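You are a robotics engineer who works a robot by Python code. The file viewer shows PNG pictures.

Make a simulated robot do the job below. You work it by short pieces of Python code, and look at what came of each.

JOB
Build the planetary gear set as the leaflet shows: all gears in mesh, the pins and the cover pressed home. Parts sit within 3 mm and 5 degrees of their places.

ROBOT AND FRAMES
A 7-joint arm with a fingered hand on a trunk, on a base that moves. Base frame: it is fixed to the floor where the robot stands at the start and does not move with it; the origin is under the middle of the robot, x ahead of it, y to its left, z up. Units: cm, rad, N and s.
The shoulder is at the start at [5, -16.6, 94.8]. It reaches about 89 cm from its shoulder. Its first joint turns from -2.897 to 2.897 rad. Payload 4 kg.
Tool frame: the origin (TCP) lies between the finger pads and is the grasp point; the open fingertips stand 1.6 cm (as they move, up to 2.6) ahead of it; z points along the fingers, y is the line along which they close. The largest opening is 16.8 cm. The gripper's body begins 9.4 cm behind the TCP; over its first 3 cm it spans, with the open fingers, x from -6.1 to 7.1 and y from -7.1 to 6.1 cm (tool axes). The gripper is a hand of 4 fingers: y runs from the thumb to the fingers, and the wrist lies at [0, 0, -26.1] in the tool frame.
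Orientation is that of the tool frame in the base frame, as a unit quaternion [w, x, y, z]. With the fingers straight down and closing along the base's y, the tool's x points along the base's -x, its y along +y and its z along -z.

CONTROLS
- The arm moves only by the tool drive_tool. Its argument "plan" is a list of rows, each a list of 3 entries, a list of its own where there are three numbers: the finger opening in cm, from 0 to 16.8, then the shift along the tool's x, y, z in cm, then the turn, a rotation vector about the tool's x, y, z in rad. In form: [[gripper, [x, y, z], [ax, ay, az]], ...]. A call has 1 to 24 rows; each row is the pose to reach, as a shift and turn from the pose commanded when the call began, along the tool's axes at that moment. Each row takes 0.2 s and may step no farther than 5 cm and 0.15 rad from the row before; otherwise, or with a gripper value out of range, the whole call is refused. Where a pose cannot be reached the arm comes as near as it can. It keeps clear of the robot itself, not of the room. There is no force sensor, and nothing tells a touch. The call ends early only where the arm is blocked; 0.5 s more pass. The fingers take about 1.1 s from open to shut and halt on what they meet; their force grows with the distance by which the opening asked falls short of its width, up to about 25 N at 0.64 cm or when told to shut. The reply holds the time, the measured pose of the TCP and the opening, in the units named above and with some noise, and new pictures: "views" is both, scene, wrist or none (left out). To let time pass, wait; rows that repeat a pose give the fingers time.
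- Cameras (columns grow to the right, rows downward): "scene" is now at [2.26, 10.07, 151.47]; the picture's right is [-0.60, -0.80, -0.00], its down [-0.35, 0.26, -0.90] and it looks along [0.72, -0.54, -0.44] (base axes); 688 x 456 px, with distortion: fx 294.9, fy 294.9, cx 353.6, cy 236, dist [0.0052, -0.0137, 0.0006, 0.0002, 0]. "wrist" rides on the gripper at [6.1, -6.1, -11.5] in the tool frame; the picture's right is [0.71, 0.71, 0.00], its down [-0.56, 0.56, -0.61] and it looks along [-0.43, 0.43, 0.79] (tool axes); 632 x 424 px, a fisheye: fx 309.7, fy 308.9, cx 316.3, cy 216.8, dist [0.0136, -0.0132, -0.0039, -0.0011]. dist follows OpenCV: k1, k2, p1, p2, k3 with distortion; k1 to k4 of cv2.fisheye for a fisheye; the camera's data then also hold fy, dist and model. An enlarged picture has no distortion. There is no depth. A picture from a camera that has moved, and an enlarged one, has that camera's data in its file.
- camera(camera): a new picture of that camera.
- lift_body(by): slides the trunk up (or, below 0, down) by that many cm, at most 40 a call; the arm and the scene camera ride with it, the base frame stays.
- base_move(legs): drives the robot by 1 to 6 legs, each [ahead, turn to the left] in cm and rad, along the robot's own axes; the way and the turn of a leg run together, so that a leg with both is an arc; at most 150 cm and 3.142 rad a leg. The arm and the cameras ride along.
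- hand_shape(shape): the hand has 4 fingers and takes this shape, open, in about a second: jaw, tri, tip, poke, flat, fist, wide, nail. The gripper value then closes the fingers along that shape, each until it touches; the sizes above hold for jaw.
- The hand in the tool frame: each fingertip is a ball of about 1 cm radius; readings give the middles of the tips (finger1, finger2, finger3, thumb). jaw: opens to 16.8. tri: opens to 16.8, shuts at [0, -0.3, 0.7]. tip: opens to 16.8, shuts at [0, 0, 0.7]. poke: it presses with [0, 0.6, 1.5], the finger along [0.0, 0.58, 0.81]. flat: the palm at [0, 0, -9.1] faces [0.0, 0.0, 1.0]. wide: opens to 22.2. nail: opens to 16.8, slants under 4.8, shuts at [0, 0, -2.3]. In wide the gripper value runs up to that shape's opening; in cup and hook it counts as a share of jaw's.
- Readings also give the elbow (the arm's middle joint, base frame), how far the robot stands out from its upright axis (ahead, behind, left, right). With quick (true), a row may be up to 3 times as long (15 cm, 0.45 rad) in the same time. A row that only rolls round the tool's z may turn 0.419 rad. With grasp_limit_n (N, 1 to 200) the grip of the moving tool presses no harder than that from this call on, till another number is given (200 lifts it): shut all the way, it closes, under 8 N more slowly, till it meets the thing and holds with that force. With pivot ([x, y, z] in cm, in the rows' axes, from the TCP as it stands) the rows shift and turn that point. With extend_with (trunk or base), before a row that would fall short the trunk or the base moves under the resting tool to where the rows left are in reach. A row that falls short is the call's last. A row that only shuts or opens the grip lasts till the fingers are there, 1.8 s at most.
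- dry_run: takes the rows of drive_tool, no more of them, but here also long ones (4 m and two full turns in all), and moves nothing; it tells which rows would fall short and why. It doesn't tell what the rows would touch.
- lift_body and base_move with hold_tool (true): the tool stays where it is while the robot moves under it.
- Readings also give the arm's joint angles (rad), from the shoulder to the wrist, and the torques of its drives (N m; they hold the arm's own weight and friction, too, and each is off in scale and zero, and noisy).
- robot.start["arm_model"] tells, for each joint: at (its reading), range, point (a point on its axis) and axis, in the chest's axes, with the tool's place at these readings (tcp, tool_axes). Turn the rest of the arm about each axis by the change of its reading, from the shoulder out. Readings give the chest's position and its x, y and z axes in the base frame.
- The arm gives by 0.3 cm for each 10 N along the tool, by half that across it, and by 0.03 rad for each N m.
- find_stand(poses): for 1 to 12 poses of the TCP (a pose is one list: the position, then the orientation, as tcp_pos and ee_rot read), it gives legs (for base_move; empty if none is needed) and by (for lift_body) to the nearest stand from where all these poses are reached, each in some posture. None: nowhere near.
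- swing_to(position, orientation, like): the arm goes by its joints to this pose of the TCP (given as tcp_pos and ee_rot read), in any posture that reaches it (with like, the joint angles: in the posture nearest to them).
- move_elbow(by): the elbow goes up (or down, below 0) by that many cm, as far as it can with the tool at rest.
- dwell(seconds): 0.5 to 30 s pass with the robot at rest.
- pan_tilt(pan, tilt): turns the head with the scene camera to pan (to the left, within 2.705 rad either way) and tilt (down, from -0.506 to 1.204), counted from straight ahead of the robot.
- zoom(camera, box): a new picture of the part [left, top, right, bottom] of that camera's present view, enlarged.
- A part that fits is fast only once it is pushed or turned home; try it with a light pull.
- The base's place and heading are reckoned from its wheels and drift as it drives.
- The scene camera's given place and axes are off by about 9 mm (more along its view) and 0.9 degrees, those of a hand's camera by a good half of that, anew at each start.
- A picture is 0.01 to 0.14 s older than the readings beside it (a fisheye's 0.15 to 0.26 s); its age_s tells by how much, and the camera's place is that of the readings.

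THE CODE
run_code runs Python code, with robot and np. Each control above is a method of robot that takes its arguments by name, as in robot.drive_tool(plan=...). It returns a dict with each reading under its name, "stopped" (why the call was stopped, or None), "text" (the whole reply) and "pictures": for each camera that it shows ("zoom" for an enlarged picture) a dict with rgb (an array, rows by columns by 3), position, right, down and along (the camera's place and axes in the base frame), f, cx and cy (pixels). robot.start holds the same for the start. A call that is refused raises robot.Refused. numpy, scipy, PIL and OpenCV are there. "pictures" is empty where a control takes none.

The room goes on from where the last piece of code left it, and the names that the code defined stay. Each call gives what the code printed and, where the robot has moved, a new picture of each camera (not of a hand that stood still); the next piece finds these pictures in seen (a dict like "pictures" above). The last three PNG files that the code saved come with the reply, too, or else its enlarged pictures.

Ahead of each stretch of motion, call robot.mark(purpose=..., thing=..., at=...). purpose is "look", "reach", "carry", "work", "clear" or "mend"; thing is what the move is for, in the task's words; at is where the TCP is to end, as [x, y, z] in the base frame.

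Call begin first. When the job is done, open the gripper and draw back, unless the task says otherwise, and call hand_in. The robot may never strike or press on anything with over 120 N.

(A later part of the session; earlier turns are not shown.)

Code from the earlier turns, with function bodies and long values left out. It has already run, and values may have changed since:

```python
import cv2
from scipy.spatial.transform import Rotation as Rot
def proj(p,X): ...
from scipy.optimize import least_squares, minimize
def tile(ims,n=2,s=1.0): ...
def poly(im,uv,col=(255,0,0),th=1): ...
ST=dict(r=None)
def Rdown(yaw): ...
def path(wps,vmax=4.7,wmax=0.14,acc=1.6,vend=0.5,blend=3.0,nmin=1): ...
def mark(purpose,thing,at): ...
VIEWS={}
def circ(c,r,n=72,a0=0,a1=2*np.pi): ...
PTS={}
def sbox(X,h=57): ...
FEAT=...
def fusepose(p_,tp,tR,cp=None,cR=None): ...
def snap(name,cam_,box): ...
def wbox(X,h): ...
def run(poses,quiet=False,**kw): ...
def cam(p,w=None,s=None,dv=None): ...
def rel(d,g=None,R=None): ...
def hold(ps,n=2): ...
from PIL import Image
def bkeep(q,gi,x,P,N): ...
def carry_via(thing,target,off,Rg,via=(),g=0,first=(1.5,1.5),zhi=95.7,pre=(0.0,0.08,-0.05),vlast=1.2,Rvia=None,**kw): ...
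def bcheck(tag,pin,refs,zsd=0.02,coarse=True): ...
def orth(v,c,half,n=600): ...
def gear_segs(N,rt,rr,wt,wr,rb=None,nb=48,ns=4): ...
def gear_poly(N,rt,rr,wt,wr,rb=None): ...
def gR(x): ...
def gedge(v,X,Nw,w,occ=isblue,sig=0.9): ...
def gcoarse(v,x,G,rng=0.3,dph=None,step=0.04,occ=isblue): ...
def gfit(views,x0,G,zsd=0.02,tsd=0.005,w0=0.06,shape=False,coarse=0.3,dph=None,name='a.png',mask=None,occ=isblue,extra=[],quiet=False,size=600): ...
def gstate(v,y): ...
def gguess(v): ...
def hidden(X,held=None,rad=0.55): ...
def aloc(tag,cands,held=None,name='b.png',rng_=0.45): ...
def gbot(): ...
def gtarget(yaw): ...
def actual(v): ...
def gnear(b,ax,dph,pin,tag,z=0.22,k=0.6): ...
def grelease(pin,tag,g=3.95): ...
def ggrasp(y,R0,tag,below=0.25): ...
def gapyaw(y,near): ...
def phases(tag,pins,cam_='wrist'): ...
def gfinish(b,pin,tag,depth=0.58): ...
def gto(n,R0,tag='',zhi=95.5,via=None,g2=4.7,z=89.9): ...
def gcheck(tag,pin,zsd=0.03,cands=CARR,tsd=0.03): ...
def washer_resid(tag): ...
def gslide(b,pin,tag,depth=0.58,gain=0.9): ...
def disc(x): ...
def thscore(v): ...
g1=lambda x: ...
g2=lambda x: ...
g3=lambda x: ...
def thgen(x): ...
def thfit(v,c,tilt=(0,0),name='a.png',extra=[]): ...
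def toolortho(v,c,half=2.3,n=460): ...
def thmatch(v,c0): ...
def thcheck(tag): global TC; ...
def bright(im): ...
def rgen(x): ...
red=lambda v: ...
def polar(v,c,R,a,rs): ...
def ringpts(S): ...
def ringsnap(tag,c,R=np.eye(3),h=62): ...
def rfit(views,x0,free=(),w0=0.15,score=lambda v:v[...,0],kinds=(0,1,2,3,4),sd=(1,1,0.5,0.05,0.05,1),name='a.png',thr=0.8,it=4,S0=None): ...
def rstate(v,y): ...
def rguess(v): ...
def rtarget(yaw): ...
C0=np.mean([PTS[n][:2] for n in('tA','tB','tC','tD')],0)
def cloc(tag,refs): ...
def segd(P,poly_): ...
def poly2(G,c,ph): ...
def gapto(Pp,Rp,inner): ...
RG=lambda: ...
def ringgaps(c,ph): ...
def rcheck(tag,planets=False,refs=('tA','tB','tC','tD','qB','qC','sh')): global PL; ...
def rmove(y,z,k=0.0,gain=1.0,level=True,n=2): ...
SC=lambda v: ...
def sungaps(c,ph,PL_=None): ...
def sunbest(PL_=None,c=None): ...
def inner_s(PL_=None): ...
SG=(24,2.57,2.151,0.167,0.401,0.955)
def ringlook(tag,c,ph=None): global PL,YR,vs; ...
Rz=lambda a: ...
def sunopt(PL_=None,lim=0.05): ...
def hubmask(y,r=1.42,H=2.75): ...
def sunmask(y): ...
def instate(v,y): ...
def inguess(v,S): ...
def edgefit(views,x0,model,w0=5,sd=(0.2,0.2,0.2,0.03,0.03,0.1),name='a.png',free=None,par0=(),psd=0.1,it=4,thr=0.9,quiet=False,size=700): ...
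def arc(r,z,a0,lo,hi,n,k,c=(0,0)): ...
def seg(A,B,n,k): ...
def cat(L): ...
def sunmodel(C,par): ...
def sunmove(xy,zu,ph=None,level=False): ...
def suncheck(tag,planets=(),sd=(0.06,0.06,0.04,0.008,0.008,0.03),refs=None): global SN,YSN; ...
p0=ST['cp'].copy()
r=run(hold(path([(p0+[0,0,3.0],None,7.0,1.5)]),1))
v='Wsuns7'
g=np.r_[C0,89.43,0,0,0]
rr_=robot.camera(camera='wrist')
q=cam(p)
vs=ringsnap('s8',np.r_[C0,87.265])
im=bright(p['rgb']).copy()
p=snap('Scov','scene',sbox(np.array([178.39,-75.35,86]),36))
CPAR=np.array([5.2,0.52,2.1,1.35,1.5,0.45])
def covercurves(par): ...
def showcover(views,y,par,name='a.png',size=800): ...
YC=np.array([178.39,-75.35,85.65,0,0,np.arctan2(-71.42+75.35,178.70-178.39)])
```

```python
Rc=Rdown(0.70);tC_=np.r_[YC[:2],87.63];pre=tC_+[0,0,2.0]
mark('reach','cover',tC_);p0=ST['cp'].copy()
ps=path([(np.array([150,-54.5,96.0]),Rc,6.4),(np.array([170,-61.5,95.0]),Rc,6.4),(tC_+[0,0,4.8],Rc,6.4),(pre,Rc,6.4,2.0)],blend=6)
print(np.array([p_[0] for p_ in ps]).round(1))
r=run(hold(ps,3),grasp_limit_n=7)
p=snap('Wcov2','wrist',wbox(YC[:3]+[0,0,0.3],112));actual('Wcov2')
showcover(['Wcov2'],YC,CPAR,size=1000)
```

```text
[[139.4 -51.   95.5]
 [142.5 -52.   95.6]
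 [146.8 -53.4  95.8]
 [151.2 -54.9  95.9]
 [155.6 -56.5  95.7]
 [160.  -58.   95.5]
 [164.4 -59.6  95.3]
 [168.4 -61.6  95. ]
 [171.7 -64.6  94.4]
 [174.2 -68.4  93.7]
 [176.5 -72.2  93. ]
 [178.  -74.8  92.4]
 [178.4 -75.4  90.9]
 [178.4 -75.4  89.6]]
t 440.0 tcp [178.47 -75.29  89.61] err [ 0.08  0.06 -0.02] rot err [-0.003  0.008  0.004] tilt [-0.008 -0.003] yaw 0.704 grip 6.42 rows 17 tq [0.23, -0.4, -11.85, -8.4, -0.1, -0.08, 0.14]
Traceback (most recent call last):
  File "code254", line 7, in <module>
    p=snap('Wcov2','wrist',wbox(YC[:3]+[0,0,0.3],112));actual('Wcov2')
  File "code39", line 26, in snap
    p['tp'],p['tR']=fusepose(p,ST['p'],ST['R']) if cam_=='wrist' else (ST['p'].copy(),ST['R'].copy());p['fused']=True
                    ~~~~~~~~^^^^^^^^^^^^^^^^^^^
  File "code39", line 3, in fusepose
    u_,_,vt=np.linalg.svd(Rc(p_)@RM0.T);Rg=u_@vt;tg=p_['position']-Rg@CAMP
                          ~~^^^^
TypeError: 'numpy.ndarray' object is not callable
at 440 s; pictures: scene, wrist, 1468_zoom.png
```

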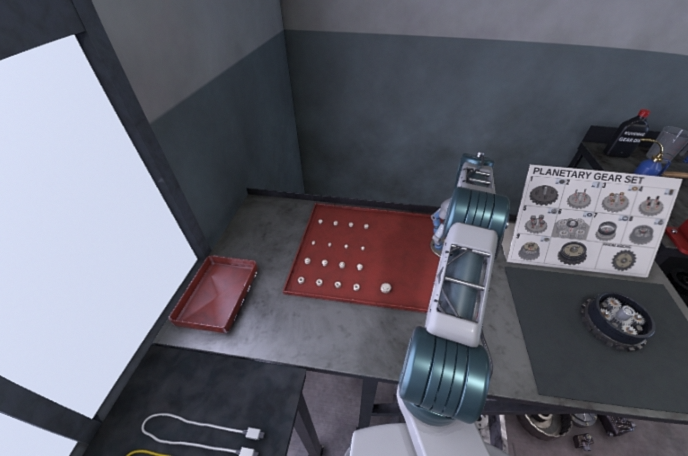

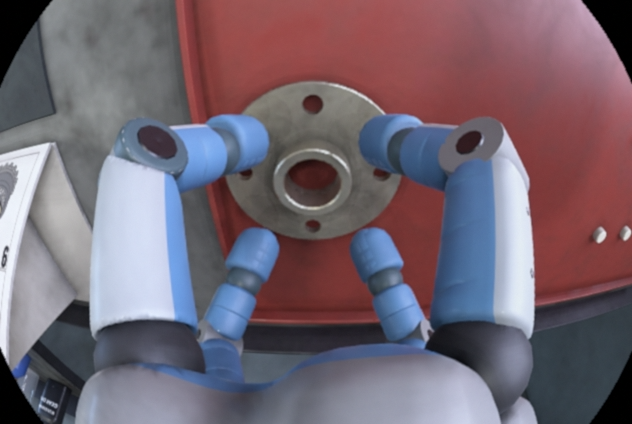

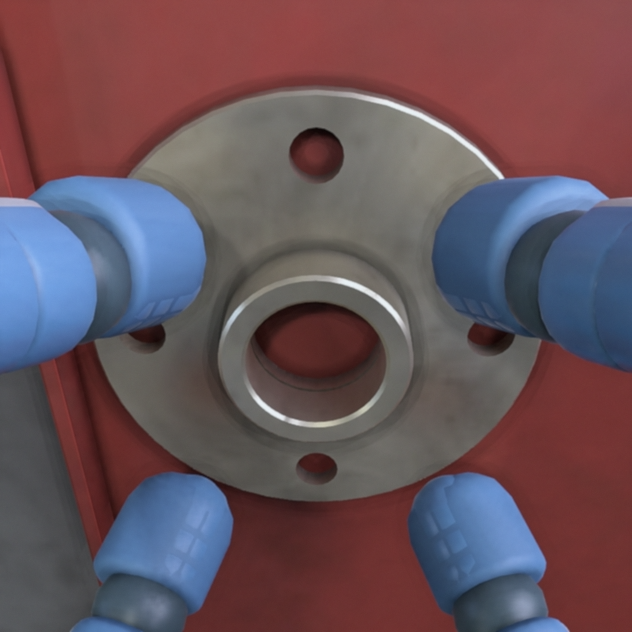

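```python
RCV=Rdown(0.70)
def Rc(p): return np.c_[p['right'],p['down'],p['along']]
pv=VIEWS['all8'];st_=pv['st'];Rq=Rot.from_quat(np.roll(st_['ee_rot'],-1)).as_matrix();a_,b_=fusepose(pv,np.array(st_['tcp_pos']),Rq);print(a_-pv['tp'],np.abs(b_-pv['tR']).max())
p=snap('Wcov2','wrist',wbox(YC[:3]+[0,0,0.3],100));actual('Wcov2')
CP=np.array([5.2,0.52,2.1,1.33,1.56,0.45,4.0])  # plate r, hole r, hub r, hub height, bore top r, thickness, pitch circle
def mkcover(gripped):
    def model(C,par):
        rp,rh,ru,H,rb,th,pc=par if len(par) else CP;a0=np.arctan2(C[1],C[0]);L=[]
        L+=[arc(rp,-0.06,a0,150,210,24,0)]                      # far rim (silhouette)
        if not gripped: L+=[arc(rp,-0.06,a0,95,145,14,0),arc(rp,-0.06,a0,-145,-95,14,0)]
        L+=[arc(rp,-0.06,a0,-35,35,30,1)]                       # near rim
        L+=[arc(rb,H,a0,-70,70,30,2),arc(ru,H-0.07,a0,100,260,30,3)]
        for k in range(4):
            a=k*np.pi/2;d=np.degrees((a-a0+np.pi)%(2*np.pi)-np.pi);c=(pc*np.cos(a),pc*np.sin(a))
            if abs(d)<45: L+=[arc(rh,0,a0,0,350,36,4,c)]
            elif abs(d)>135: L+=[arc(rh,0,a0,0,350,24,5,c)]
            elif not gripped: L+=[arc(rh,0,a0,110,250,12,6,c)]
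        return cat(L)
    return model
y=edgefit(['Wcov2'],YC,mkcover(False),w0=12,sd=(0.3,0.3,0.1,0.003,0.003,0.05),it=5,name=None)
y=edgefit(['Wcov2'],y[:6],mkcover(False),w0=4,sd=(0.3,0.3,0.3,0.003,0.003,0.05),par0=CP,psd=np.array([.1,.1,.1,.2,.1,.1,0.0005]),it=4,size=1000);YC2=y[:6].copy();CP=y[6:].copy()
```

```text
[0. 0. 0.] 0.0
actual [178.519 -75.316  89.591] tilt [-0.007 -0.002] yaw 0.704 diff to cmd [ 0.129  0.034 -0.039]
edgefit [178.408 -75.384  85.763] axis [ 0.004 -0.011] turn 84.93 [] mad 0.68 [[46, 30, 26, 30, 34, 24, 22]]
edgefit [178.404 -75.398  85.708] axis [ 0.001 -0.001] turn 85.08 [5.194 0.537 2.117 1.34  1.52  0.45  4.   ] mad 0.28 [[52, 30, 30, 30, 30, 24, 21]]
at 440 s; pictures: a.png
```

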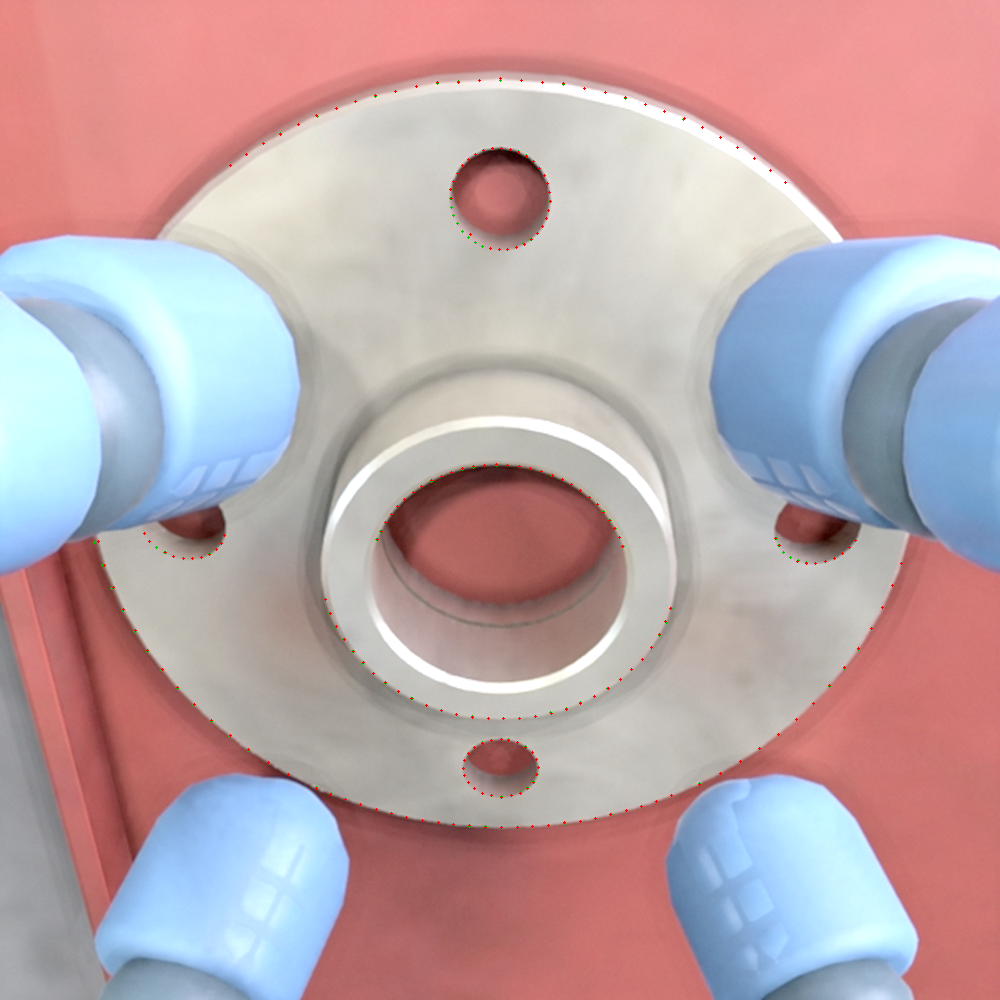

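```python
print(ST['tips'])
tgt=YC2[:3]+[0,0,1.28]-ST['aR']@[0,0,0.65];tgt[:2]+=0.35*ST['diff'][:2];print(tgt)
mark('reach','cover',tgt)
r=run(hold(path([(tgt+[0,0,0.6],None,5.6,1.2),(tgt,None,5.0,0.5)]),1),quiet=True)
r=run([rel([0,0,0],0)],grasp_limit_n=7);print(ST['tips'])
r=run([rel([0,0,0],0)]*2,grasp_limit_n=12);print(ST['tips'])
CBOX=wbox(YC2[:3]+[0,0,0.3],112);p=snap('Wcov3','wrist',CBOX);actual('Wcov3')
y=edgefit(['Wcov3'],YC2,mkcover(True),w0=9,sd=(0.2,0.2,0.2,0.005,0.005,0.03),it=5,size=1000)
```

```text
[[ 4.26 -0.05  0.65]
 [ 0.05  4.23  0.67]
 [-4.06 -0.01  0.69]
 [ 0.07 -4.19  0.68]]
[178.454 -75.384  87.637]
t 442.1 tcp [178.3  -75.32  87.77] err [-0.15  0.06  0.13] rot err [0.001 0.009 0.   ] tilt [-0.009  0.001] yaw 0.700 grip 3.72 rows 1 tq [0.15, -2.02, -10.81, -8.87, -0.24, -0.84, 0.16]
[[ 2.8  -0.05  0.71]
 [-0.01  3.42  0.71]
 [-3.58  0.01  0.68]
 [-0.05 -2.63  0.77]]
t 442.8 tcp [178.36 -75.38  87.66] err [-0.09  0.    0.02] rot err [-0.002  0.006  0.002] tilt [-0.006 -0.002] yaw 0.702 grip 3.83 rows 2 tq [-0.15, -0.83, -12.16, -8.94, 0.05, -0.56, 0.09]
[[ 2.52  0.04  0.59]
 [-0.04  3.07  0.66]
 [-2.95 -0.01  0.59]
 [-0.03 -2.51  0.62]]
actual [178.394 -75.365  87.599] tilt [-0.006 -0.001] yaw 0.702 diff to cmd [-0.06   0.019 -0.039]
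edgefit [178.382 -75.311  86.146] axis [-0.    -0.012] turn 84.89 [] mad 0.77 [[18, 14, 1, 17, 9, 24]]
at 443 s; pictures: scene, wrist, a.png
```

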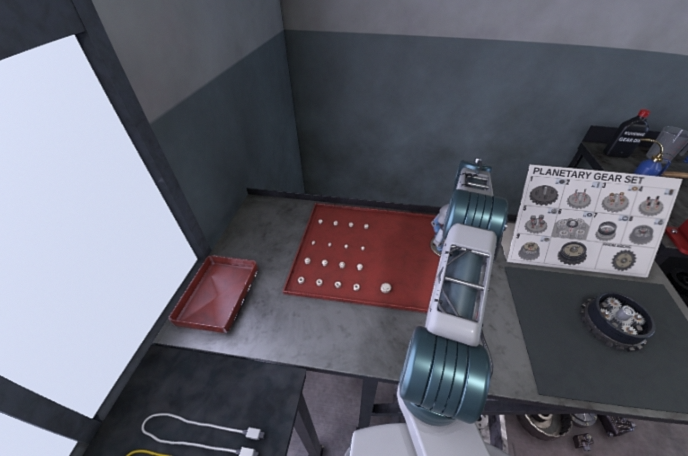

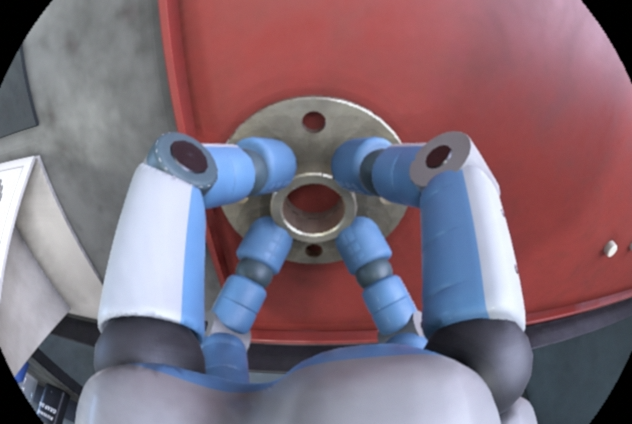

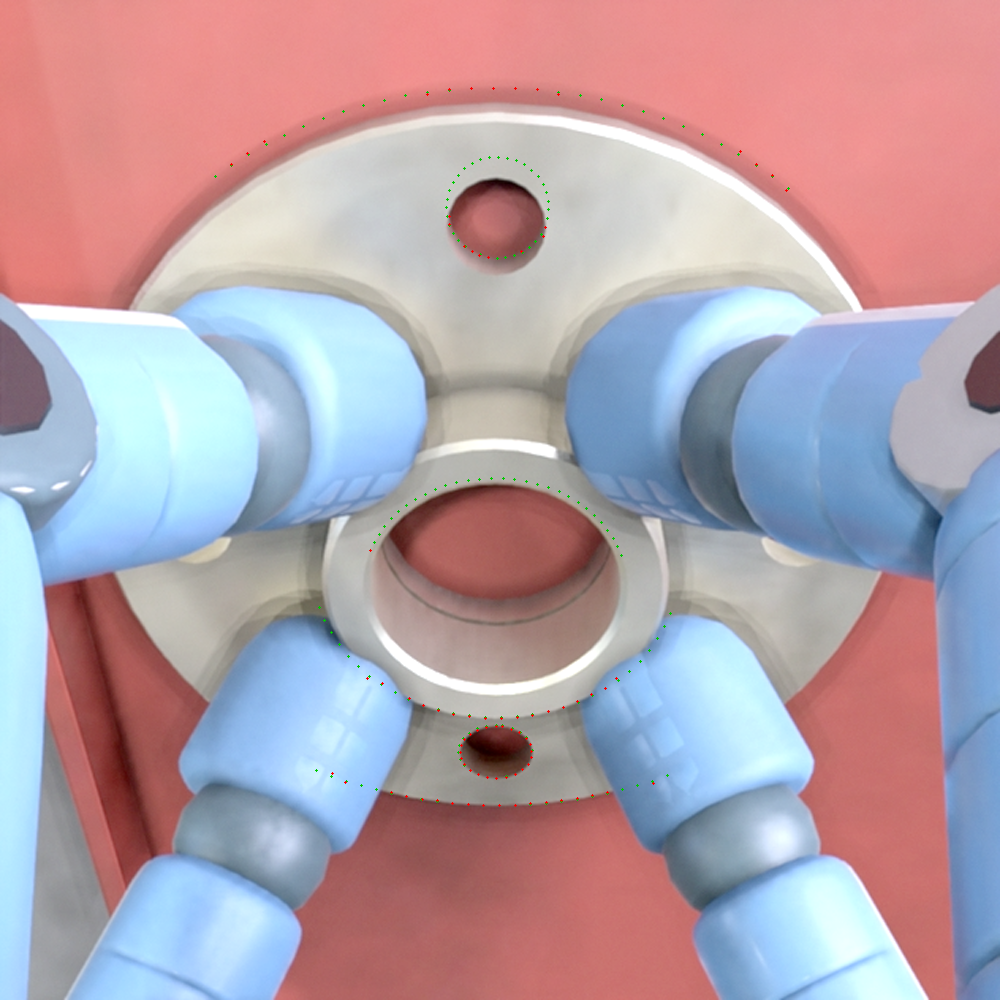

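```python
for tx in (-0.15,-0.1,-0.05,0.05):
    g=YC2.copy();R_=Rot.from_rotvec([tx,0,0]).as_matrix()
    so=least_squares(lambda a:Rot.from_matrix(gR(np.r_[0,0,0,a])@(R_@gR(YC2)).T).as_rotvec(),YC2[3:]);g[3:]=so.x;g[2]+=abs(tx)*5;g[1]+=0
    y=edgefit(['Wcov3'],g,mkcover(True),w0=14,sd=(0.3,0.3,0.4,0.1,0.1,0.05),it=6,size=1000,name='a.png' if tx==-0.1 else None)
```

```text
edgefit [178.351 -75.708  85.826] axis [0.001 0.045] turn 85.20 [] mad 0.42 [[14, 30, 30, 14, 31, 6]]
edgefit [178.344 -75.692  85.706] axis [0.001 0.003] turn 85.06 [] mad 0.28 [[18, 30, 30, 25, 30, 24]]
edgefit [178.344 -75.692  85.706] axis [0.001 0.003] turn 85.06 [] mad 0.28 [[18, 30, 30, 25, 30, 24]]
edgefit [178.344 -75.692  85.706] axis [0.001 0.003] turn 85.06 [] mad 0.28 [[18, 30, 30, 25, 30, 24]]
at 443 s; pictures: a.png
```

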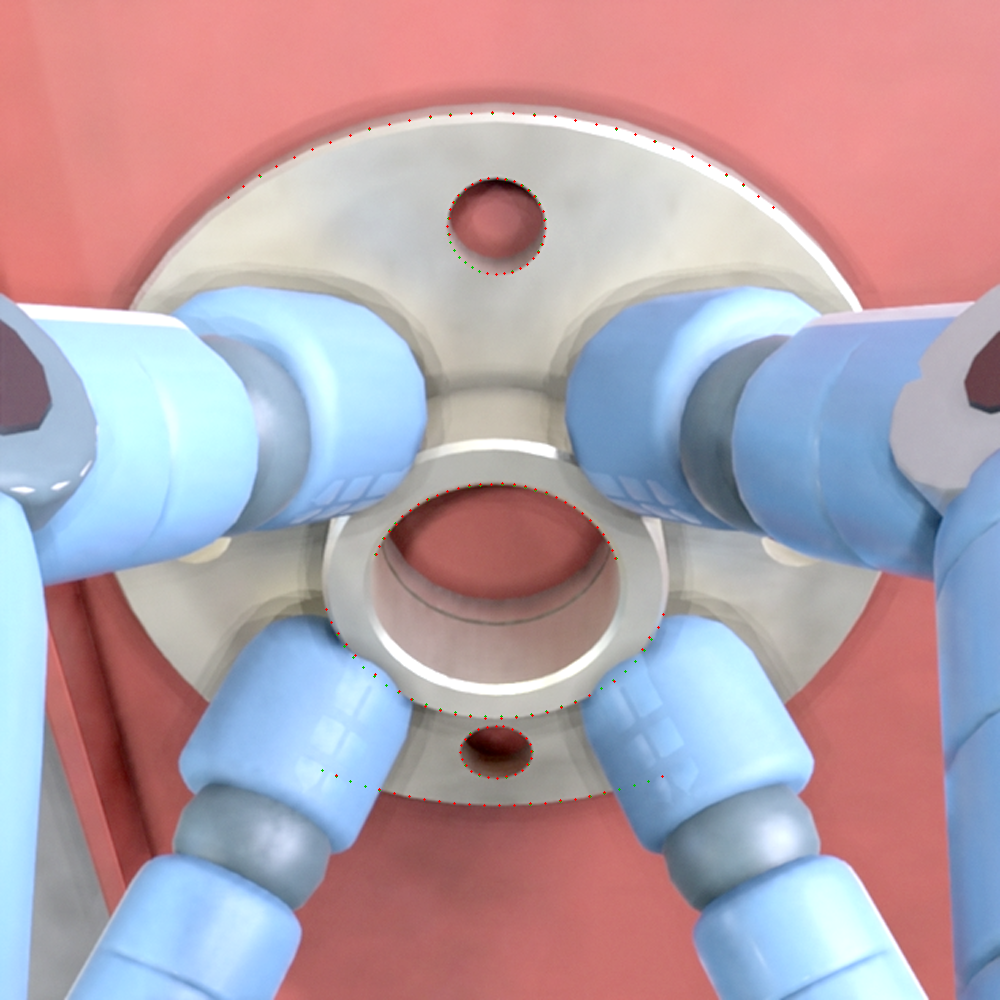

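```python
YC3=y[:6].copy();CN=instate('Wcov3',YC3);print(CN['c']);TH=0.47
def covermodel(C,par):
    rp,rh,ru,H,rb,th,pc=CP;a0=np.arctan2(C[1],C[0])
    L=[arc(rp,-0.06,a0,163,197,18,0),arc(rp,-0.06,a0,-40,40,32,1),arc(rb,H,a0,-70,70,30,2),arc(ru,H-0.07,a0,160,200,14,3),arc(ru,H-0.07,a0,88,108,8,3),arc(ru,H-0.07,a0,-108,-88,8,3)]
    for k in range(4):
        a=k*np.pi/2;d=np.degrees((a-a0+np.pi)%(2*np.pi)-np.pi);c=(pc*np.cos(a),pc*np.sin(a))
        if abs(d)<45: L+=[arc(rh,0,a0,0,350,36,4,c)]
        elif abs(d)>135: L+=[arc(rh,0,a0,0,350,24,5,c)]
    return cat(L)
PAZ=np.mean([(np.arctan2(*(PTS[n][:2]-C0)[::-1])-np.radians(85.6)+np.pi/4)%(np.pi/2)-np.pi/4 for n in ['tA','tB','tC','tD']])+np.radians(85.6);print(np.degrees(PAZ))
def covermove(xy,zu,turn=True,level=True):
    Ra=ST['aR'];R0=Ra@CN['R'];D=np.eye(3)
    if level: a=R0[:2,2]-np.array([0.001,0.002]);D=Rot.from_rotvec([a[1],-a[0],0]).as_matrix()
    if turn: cur=np.arctan2((D@R0)[1,0],(D@R0)[0,0]);D=Rz(PAZ-cur)@D
    return np.r_[xy,zu]-D@Ra@(CN['c']-CN['R'][:,2]*TH),D@ST['cR']
mark('carry','cover',covermove(C0,89.51)[0]);p0=ST['cp'].copy()
r=run(hold(path([(p0+[0,0,1.8],None,0,0.8)]),2),grasp_limit_n=14);print(ST['tips'])
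snap('Wcov4','wrist',CBOX);actual('Wcov4');g=inguess('Wcov4',CN);print(g.round(3))
y=edgefit(['Wcov4'],g,covermodel,w0=14,sd=(0.3,0.3,0.3,0.05,0.05,0.05),it=6,size=900);CN4=instate('Wcov4',y);print(CN4['c']-CN['c'])
if np.linalg.norm(CN4['c']-CN['c'])<0.3 and np.abs(gR(y)[:2,2]).max()<0.04:
    CN=CN4;t,R_=covermove(C0,92.65);p0=ST['cp'].copy()
    ps=path([(p0+[-0.6,1.5,4.0],None,0),(np.array([169,-61,95.5]),R_,0),(np.array([150,-54.5,96.3]),R_,0),(t+[0,0,1.4],R_,0),(t,R_,0,1.2)],blend=6,vmax=4.2)
    print(np.array([p_[0] for p_ in ps]).round(1));r=run(hold(ps,3));print(ST['tips'])
```

```text
[-0.239  0.223  1.894]
85.61757526851845
t 444.1 tcp [178.43 -75.45  89.46] err [ 0.04 -0.08  0.06] rot err [-0.002  0.006  0.002] tilt [-0.006 -0.002] yaw 0.702 grip 3.79 rows 5 tq [1.13, -1.2, -12.68, -10.09, 0.03, -0.06, 0.19]
[[ 2.52  0.04  0.59]
 [-0.04  3.07  0.66]
 [-2.95 -0.01  0.59]
 [-0.03 -2.51  0.62]]
actual [178.434 -75.376  89.401] tilt [-0.006 -0.   ] yaw 0.703 diff to cmd [ 0.04  -0.01   0.003]
[178.384 -75.701  87.508  -0.002   0.001   1.485]
edgefit [178.39  -75.726  87.509] axis [-0.001 -0.004] turn 85.13 [] mad 0.34 [[18, 32, 30, 30, 33, 24]]
[-0.012  0.023 -0.001]
[[178.2 -74.9  90.8]
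 [177.5 -73.5  93.1]
 [175.5 -70.5  94. ]
 [173.2 -67.2  94.5]
 [170.9 -64.   95. ]
 [168.  -61.4  95.4]
 [164.6 -59.6  95.7]
 [160.9 -58.2  95.8]
 [157.1 -56.9  96. ]
 [153.2 -55.6  96.2]
 [149.4 -54.3  96.3]
 [145.6 -52.9  96.3]
 [141.9 -51.6  96.4]
 [139.1 -50.6  96.4]
 [138.1 -50.2  96. ]
 [138.1 -50.2  95. ]]
t 448.4 tcp [138.17 -50.28  95.03] err [ 0.07 -0.08  0.02] rot err [0.005 0.007 0.006] tilt [-0.008 -0.001] yaw 0.715 grip 3.79 rows 19 tq [0.54, -0.7, -12.57, -9.97, 0.1, -0.07, 0.15]
[[ 2.52  0.04  0.59]
 [-0.03  3.05  0.47]
 [-2.95 -0.01  0.59]
 [-0.03 -2.51  0.62]]
at 448 s; pictures: scene, wrist, a.png
```

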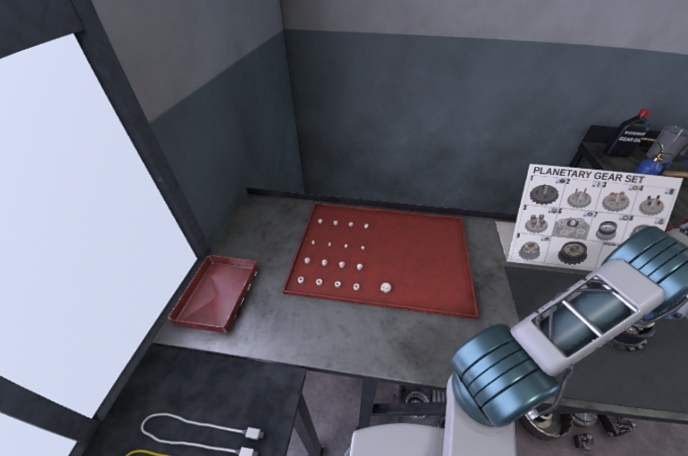

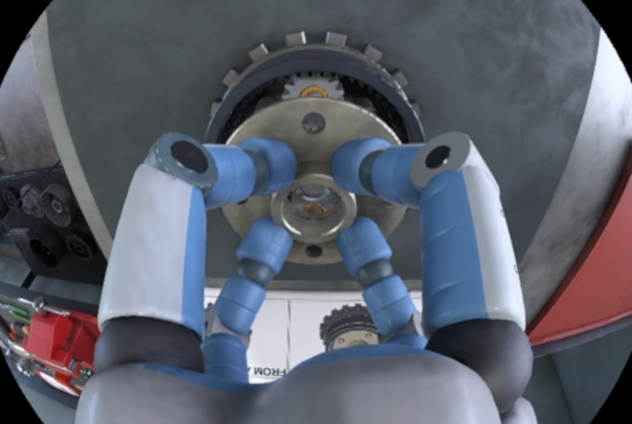

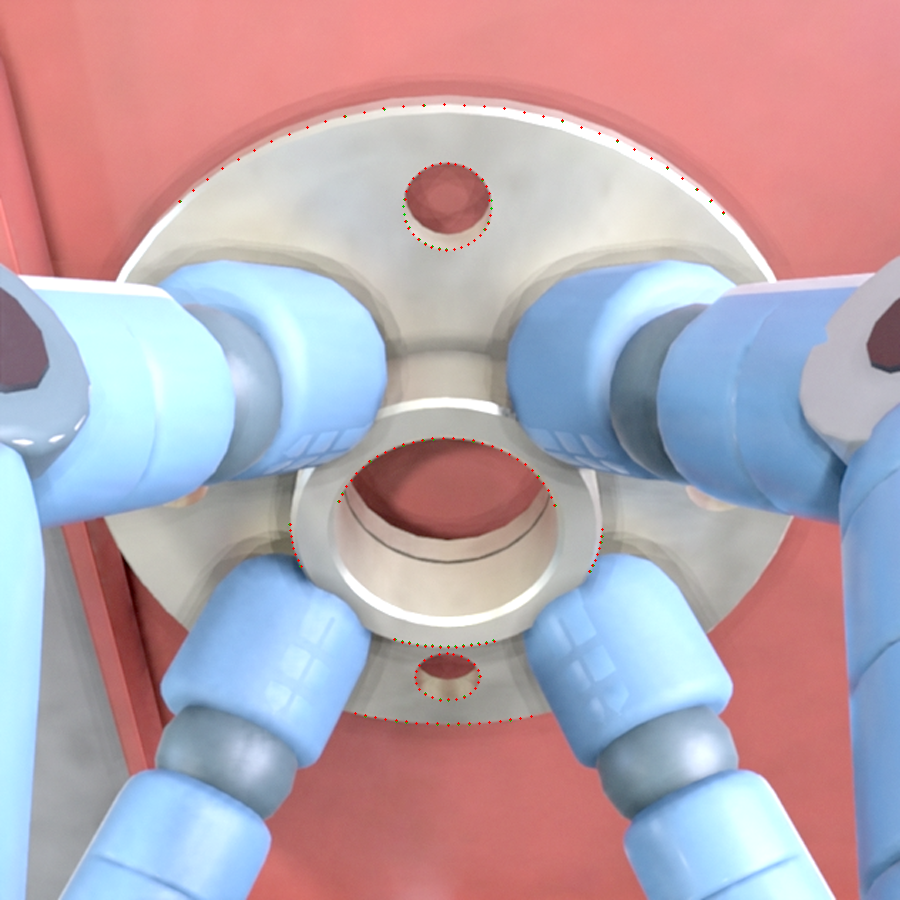

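```python
snap('Wcov5','wrist',CBOX);g=inguess('Wcov5',CN);print(g.round(3))
y=edgefit(['Wcov5'],g,covermodel,w0=8,sd=(0.1,0.1,0.1,0.02,0.02,0.03),it=5,size=900);CN5=instate('Wcov5',y);print(CN5['c']-CN['c'])
def lugsnap(tag):
    vs=[]
    for i,a in enumerate(np.radians([85,50,120])):
        v='L%s_%d'%(tag,i);snap(v,'wrist',wbox(np.r_[C0+6.8*np.array([np.cos(a),np.sin(a)]),87.3],52));vs.append(v)
    return vs
vs=lugsnap('c5');snap('Bc5','wrist',wbox(np.r_[C0,92.1],40))
Image.fromarray(tile([bright(VIEWS[v]['rgb']) for v in vs+['Bc5']],2)).save('b.png')
ims=[]
for v in ['Rs8_0','Rr13_0']:
    im=orth(v,np.r_[C0+[0,5.5],87.2],5,800) if False else None
```

```text
[138.208 -50.569  93.165   0.003   0.002   1.498]
edgefit [138.194 -50.593  93.161] axis [0.003 0.006] turn 85.79 [] mad 0.38 [[18, 32, 29, 30, 35, 24]]
[-0.027  0.008  0.004]
at 448 s; pictures: a.png, b.png
```

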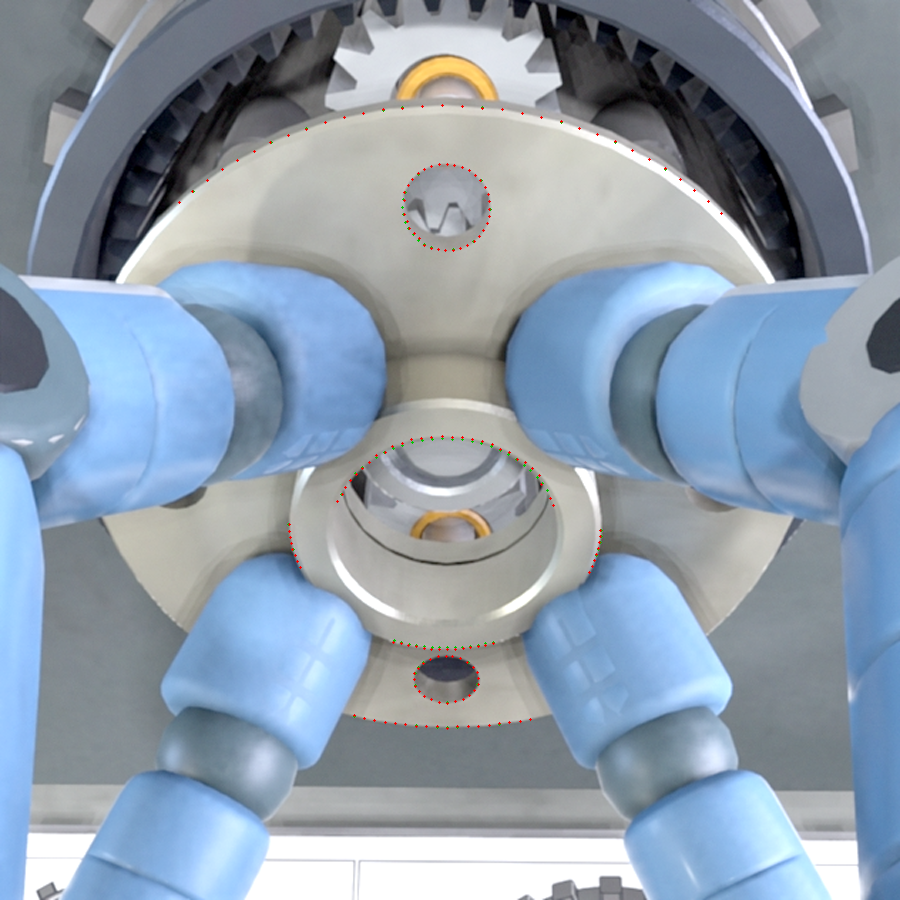

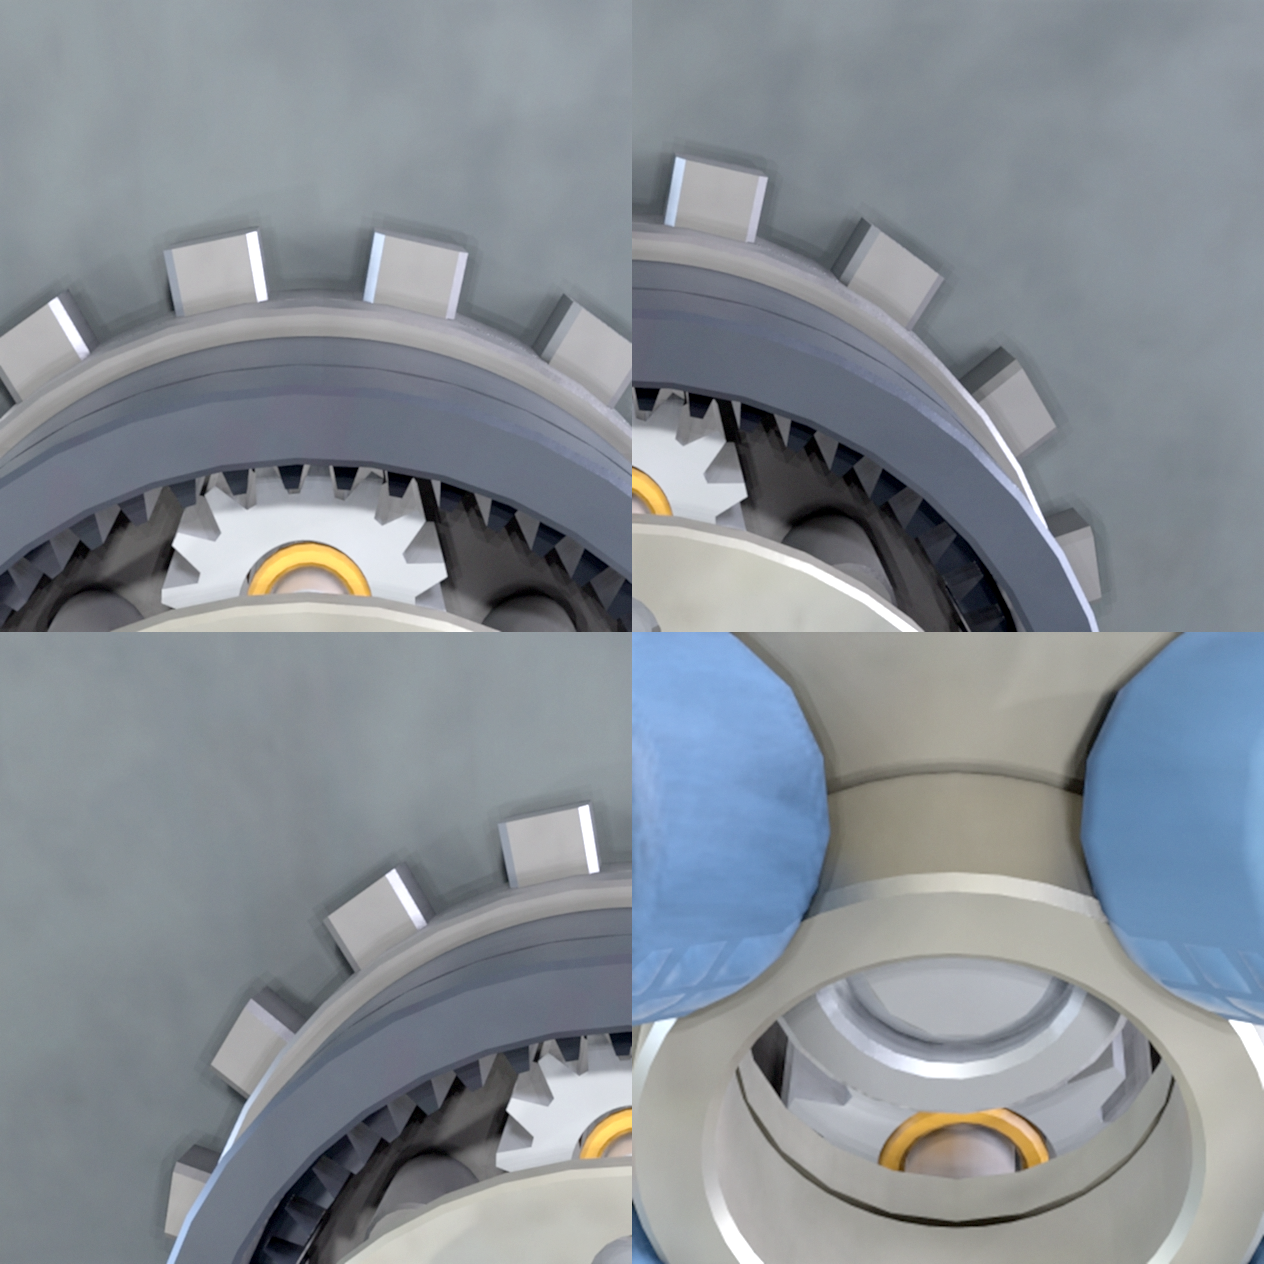

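```python
ims=[]
for v in ['Rs8_0','Rr13_0','Rr12_0','Lc5_0']:
    im=bright(orth(v,np.r_[C0+[0.5,7.2],86.6],3.5,700)).copy()
    for k in range(8): cv2.line(im,(k*100,0),(k*100,700),(0,255,0),1);cv2.line(im,(0,k*100),(700,k*100),(0,255,0),1)
    ims.append(im)
Image.fromarray(tile(ims,2)).save('a.png')
```

```text
at 448 s; pictures: a.png
```

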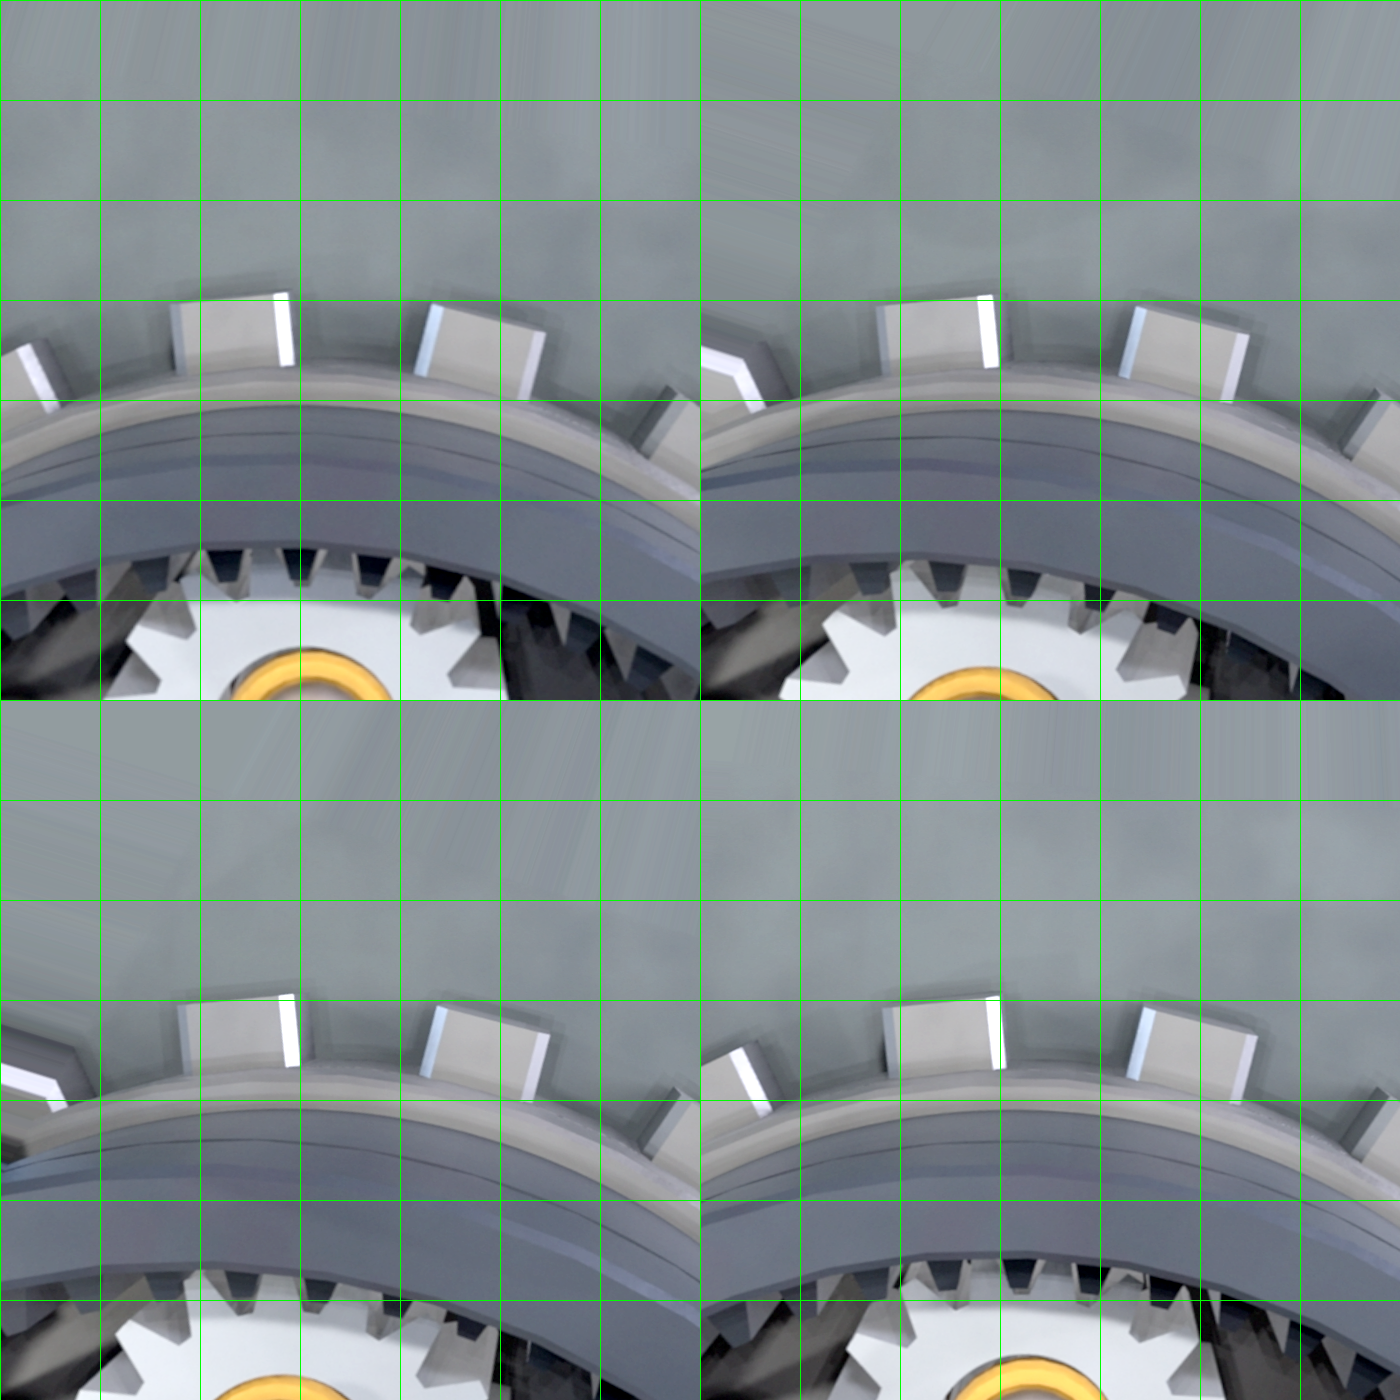

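```python
O0=np.r_[C0,89.5];LP=np.array([86.2-89.5,0.45,7.75,np.radians(94.6)*7.5])
def lugs(par,ks=range(-3,3)):
    z,hw,ro,ph=par[:4];L=[]
    for k in ks:
        a=ph/7.5+k*np.radians(18);e=np.array([np.cos(a),np.sin(a),0]);t=np.array([-e[1],e[0],0]);Z=np.array([0,0,z]);r0=ro-(0.5 if k in(-1,0,1,-2) else 0.3)
        L+=[seg(e*r0+t*hw+Z,e*ro+t*hw+Z,6,0),seg(e*r0-t*hw+Z,e*ro-t*hw+Z,6,0),seg(e*ro-t*hw+Z,e*ro+t*hw+Z,8,1)]
    return L
lugmodel=lambda C,par:cat(lugs(par if len(par) else LP))
tight=(0.002,0.002,0.002,0.0003,0.0003,0.0003)
yy=edgefit(['Rs8_0','Rs8_1','Rs8_5','Rr13_0','Rr12_0','Rr9_0'],np.r_[O0,0,0,0],lugmodel,w0=6,sd=tight,par0=LP,psd=np.array([1,.1,.2,.2]),it=6,size=600);LP=yy[6:].copy()
for t_ in ('s8','r13','r12','r9'): edgefit(['R%s_%d'%(t_,i) for i in (0,1,5)],np.r_[O0,0,0,0],lugmodel,w0=4,sd=(0.2,0.2,0.05,0.001,0.001,0.003),name=None)
```

```text
edgefit [138.059 -50.568  89.5  ] axis [0. 0.] turn 0.00 [-3.398  0.475  7.721 12.395] mad 0.89 [[25, 44], [12, 22], [7, 23], [21, 28], [18, 19], [12, 31]]
edgefit [138.048 -50.559  89.542] axis [ 0. -0.] turn -0.09 [] mad 0.69 [[25, 43], [13, 21], [7, 23]]
edgefit [138.049 -50.572  89.647] axis [-0. -0.] turn -0.23 [] mad 0.76 [[23, 26], [9, 13], [5, 8]]
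edgefit [138.046 -50.566  89.62 ] axis [-0. -0.] turn -0.28 [] mad 0.70 [[18, 18], [10, 13], [1, 4]]
edgefit [138.044 -50.575  89.542] axis [-0. -0.] turn -0.11 [] mad 0.94 [[13, 32], [12, 13], [8, 13]]
at 448 s; pictures: a.png
```

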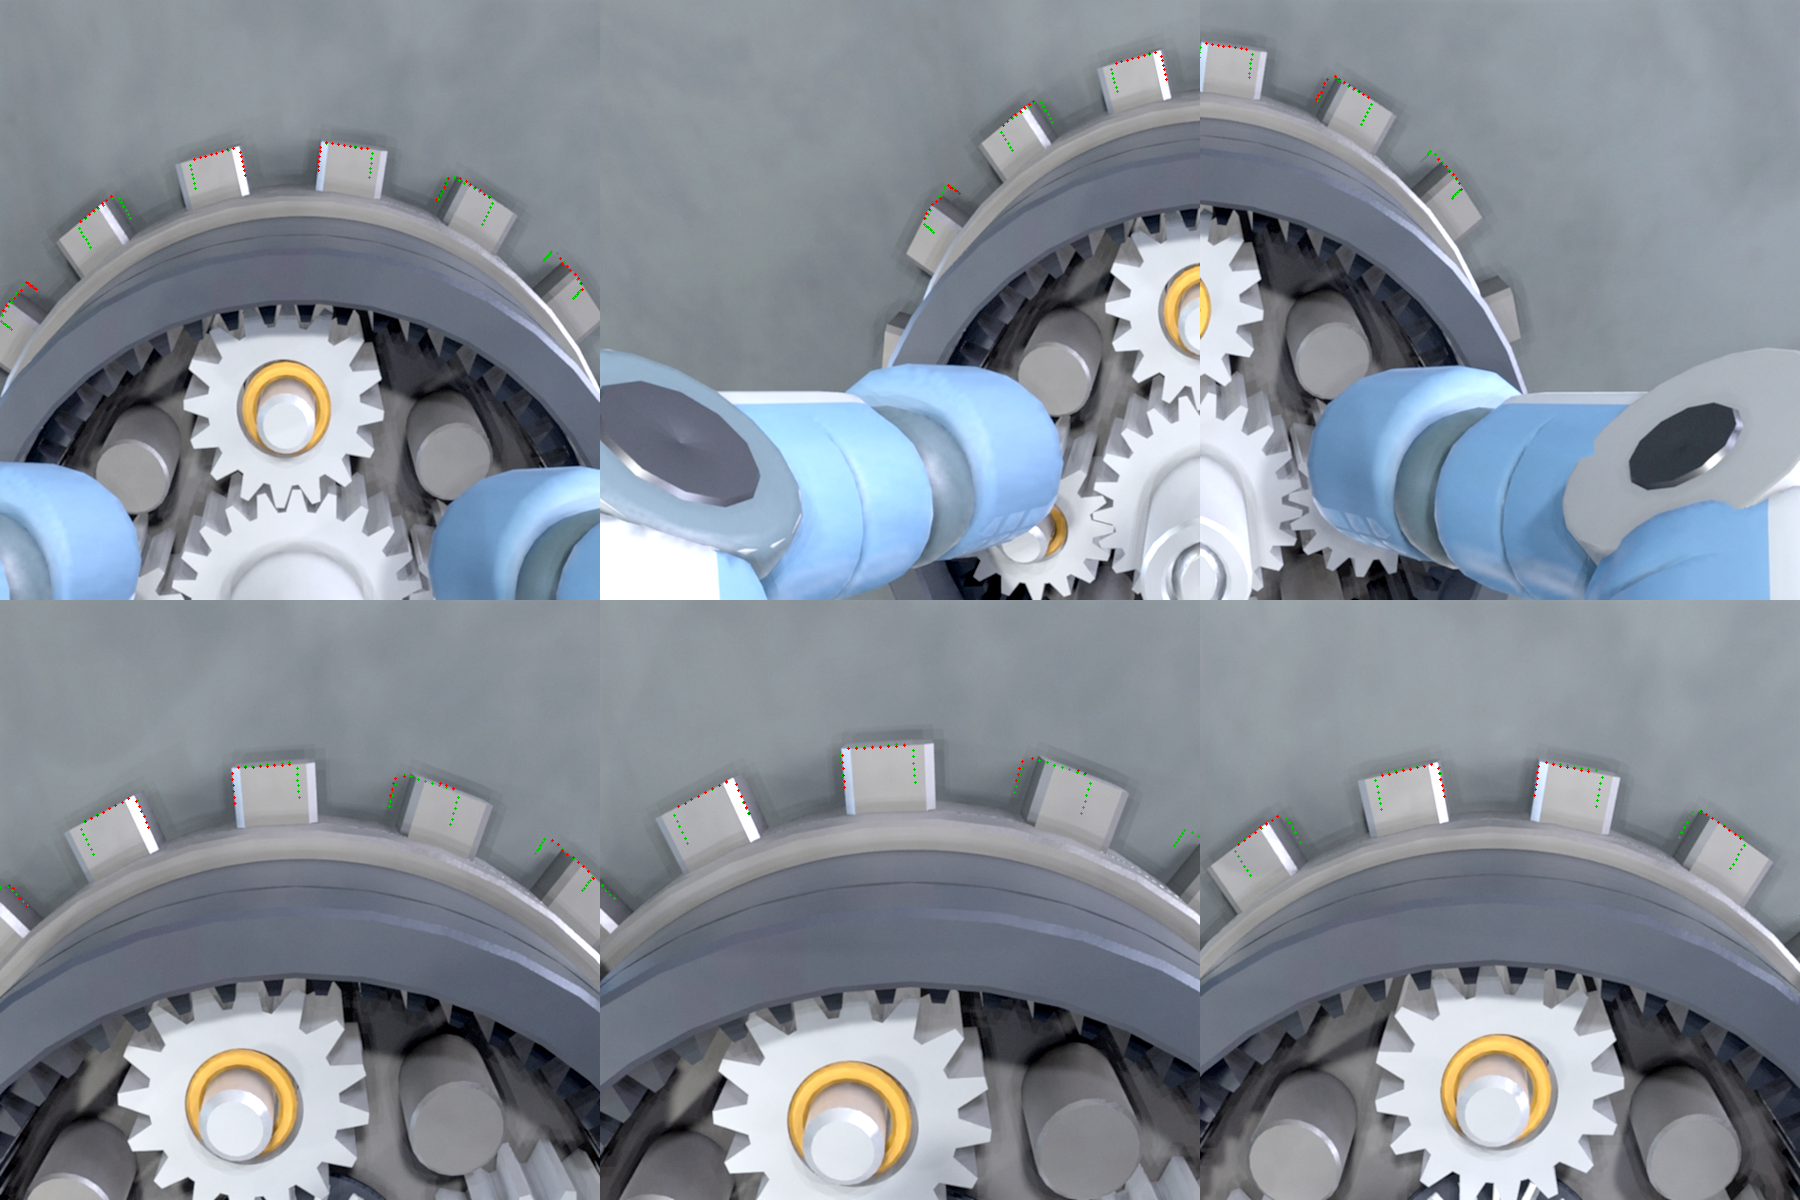

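```python
def lugs(par,ks=range(-3,3)):
    z,hw,ro,ph=par[:4];L=[]
    for k in ks:
        a=ph/7.5+k*np.radians(20);e=np.array([np.cos(a),np.sin(a),0]);t=np.array([-e[1],e[0],0]);Z=np.array([0,0,z]);r0=ro-(0.5 if k in(-1,0,1,-2) else 0.3)
        L+=[seg(e*r0+t*hw+Z,e*ro+t*hw+Z,6,0),seg(e*r0-t*hw+Z,e*ro-t*hw+Z,6,0),seg(e*ro-t*hw+Z,e*ro+t*hw+Z,8,1)]
    return L
LP=np.array([-3.35,0.45,7.72,np.radians(95.6)*7.5])
yy=edgefit(['Rs8_0','Rs8_1','Rs8_5','Rr13_0','Rr12_0','Rr9_0'],np.r_[O0,0,0,0],lugmodel,w0=3.5,sd=tight,par0=LP,psd=np.array([1,.1,.2,.2]),it=6,size=600);LP=yy[6:].copy();print(np.degrees(LP[3]/7.5))
for t_ in ('s8','r13','r12','r9'): edgefit(['R%s_%d'%(t_,i) for i in (0,1,5)],np.r_[O0,0,0,0],lugmodel,w0=3,sd=(0.2,0.2,0.05,0.001,0.001,0.003),name=None)
```

```text
edgefit [138.057 -50.568  89.5  ] axis [ 0. -0.] turn 0.00 [-3.259  0.48   7.724 12.523] mad 0.55 [[62, 38], [36, 24], [35, 24], [44, 25], [36, 17], [48, 32]]
95.67153366413463
edgefit [138.055 -50.563  89.498] axis [ 0.001 -0.   ] turn -0.02 [] mad 0.17 [[62, 38], [35, 24], [35, 24]]
edgefit [138.048 -50.576  89.495] axis [ 0.001 -0.   ] turn -0.05 [] mad 0.16 [[44, 18], [33, 19], [14, 8]]
edgefit [138.048 -50.569  89.505] axis [ 0. -0.] turn -0.13 [] mad 0.17 [[36, 16], [14, 7], [12, 8]]
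edgefit [138.049 -50.583  89.484] axis [ 0.001 -0.   ] turn -0.05 [] mad 0.16 [[48, 32], [25, 16], [25, 16]]
at 448 s; pictures: a.png
```

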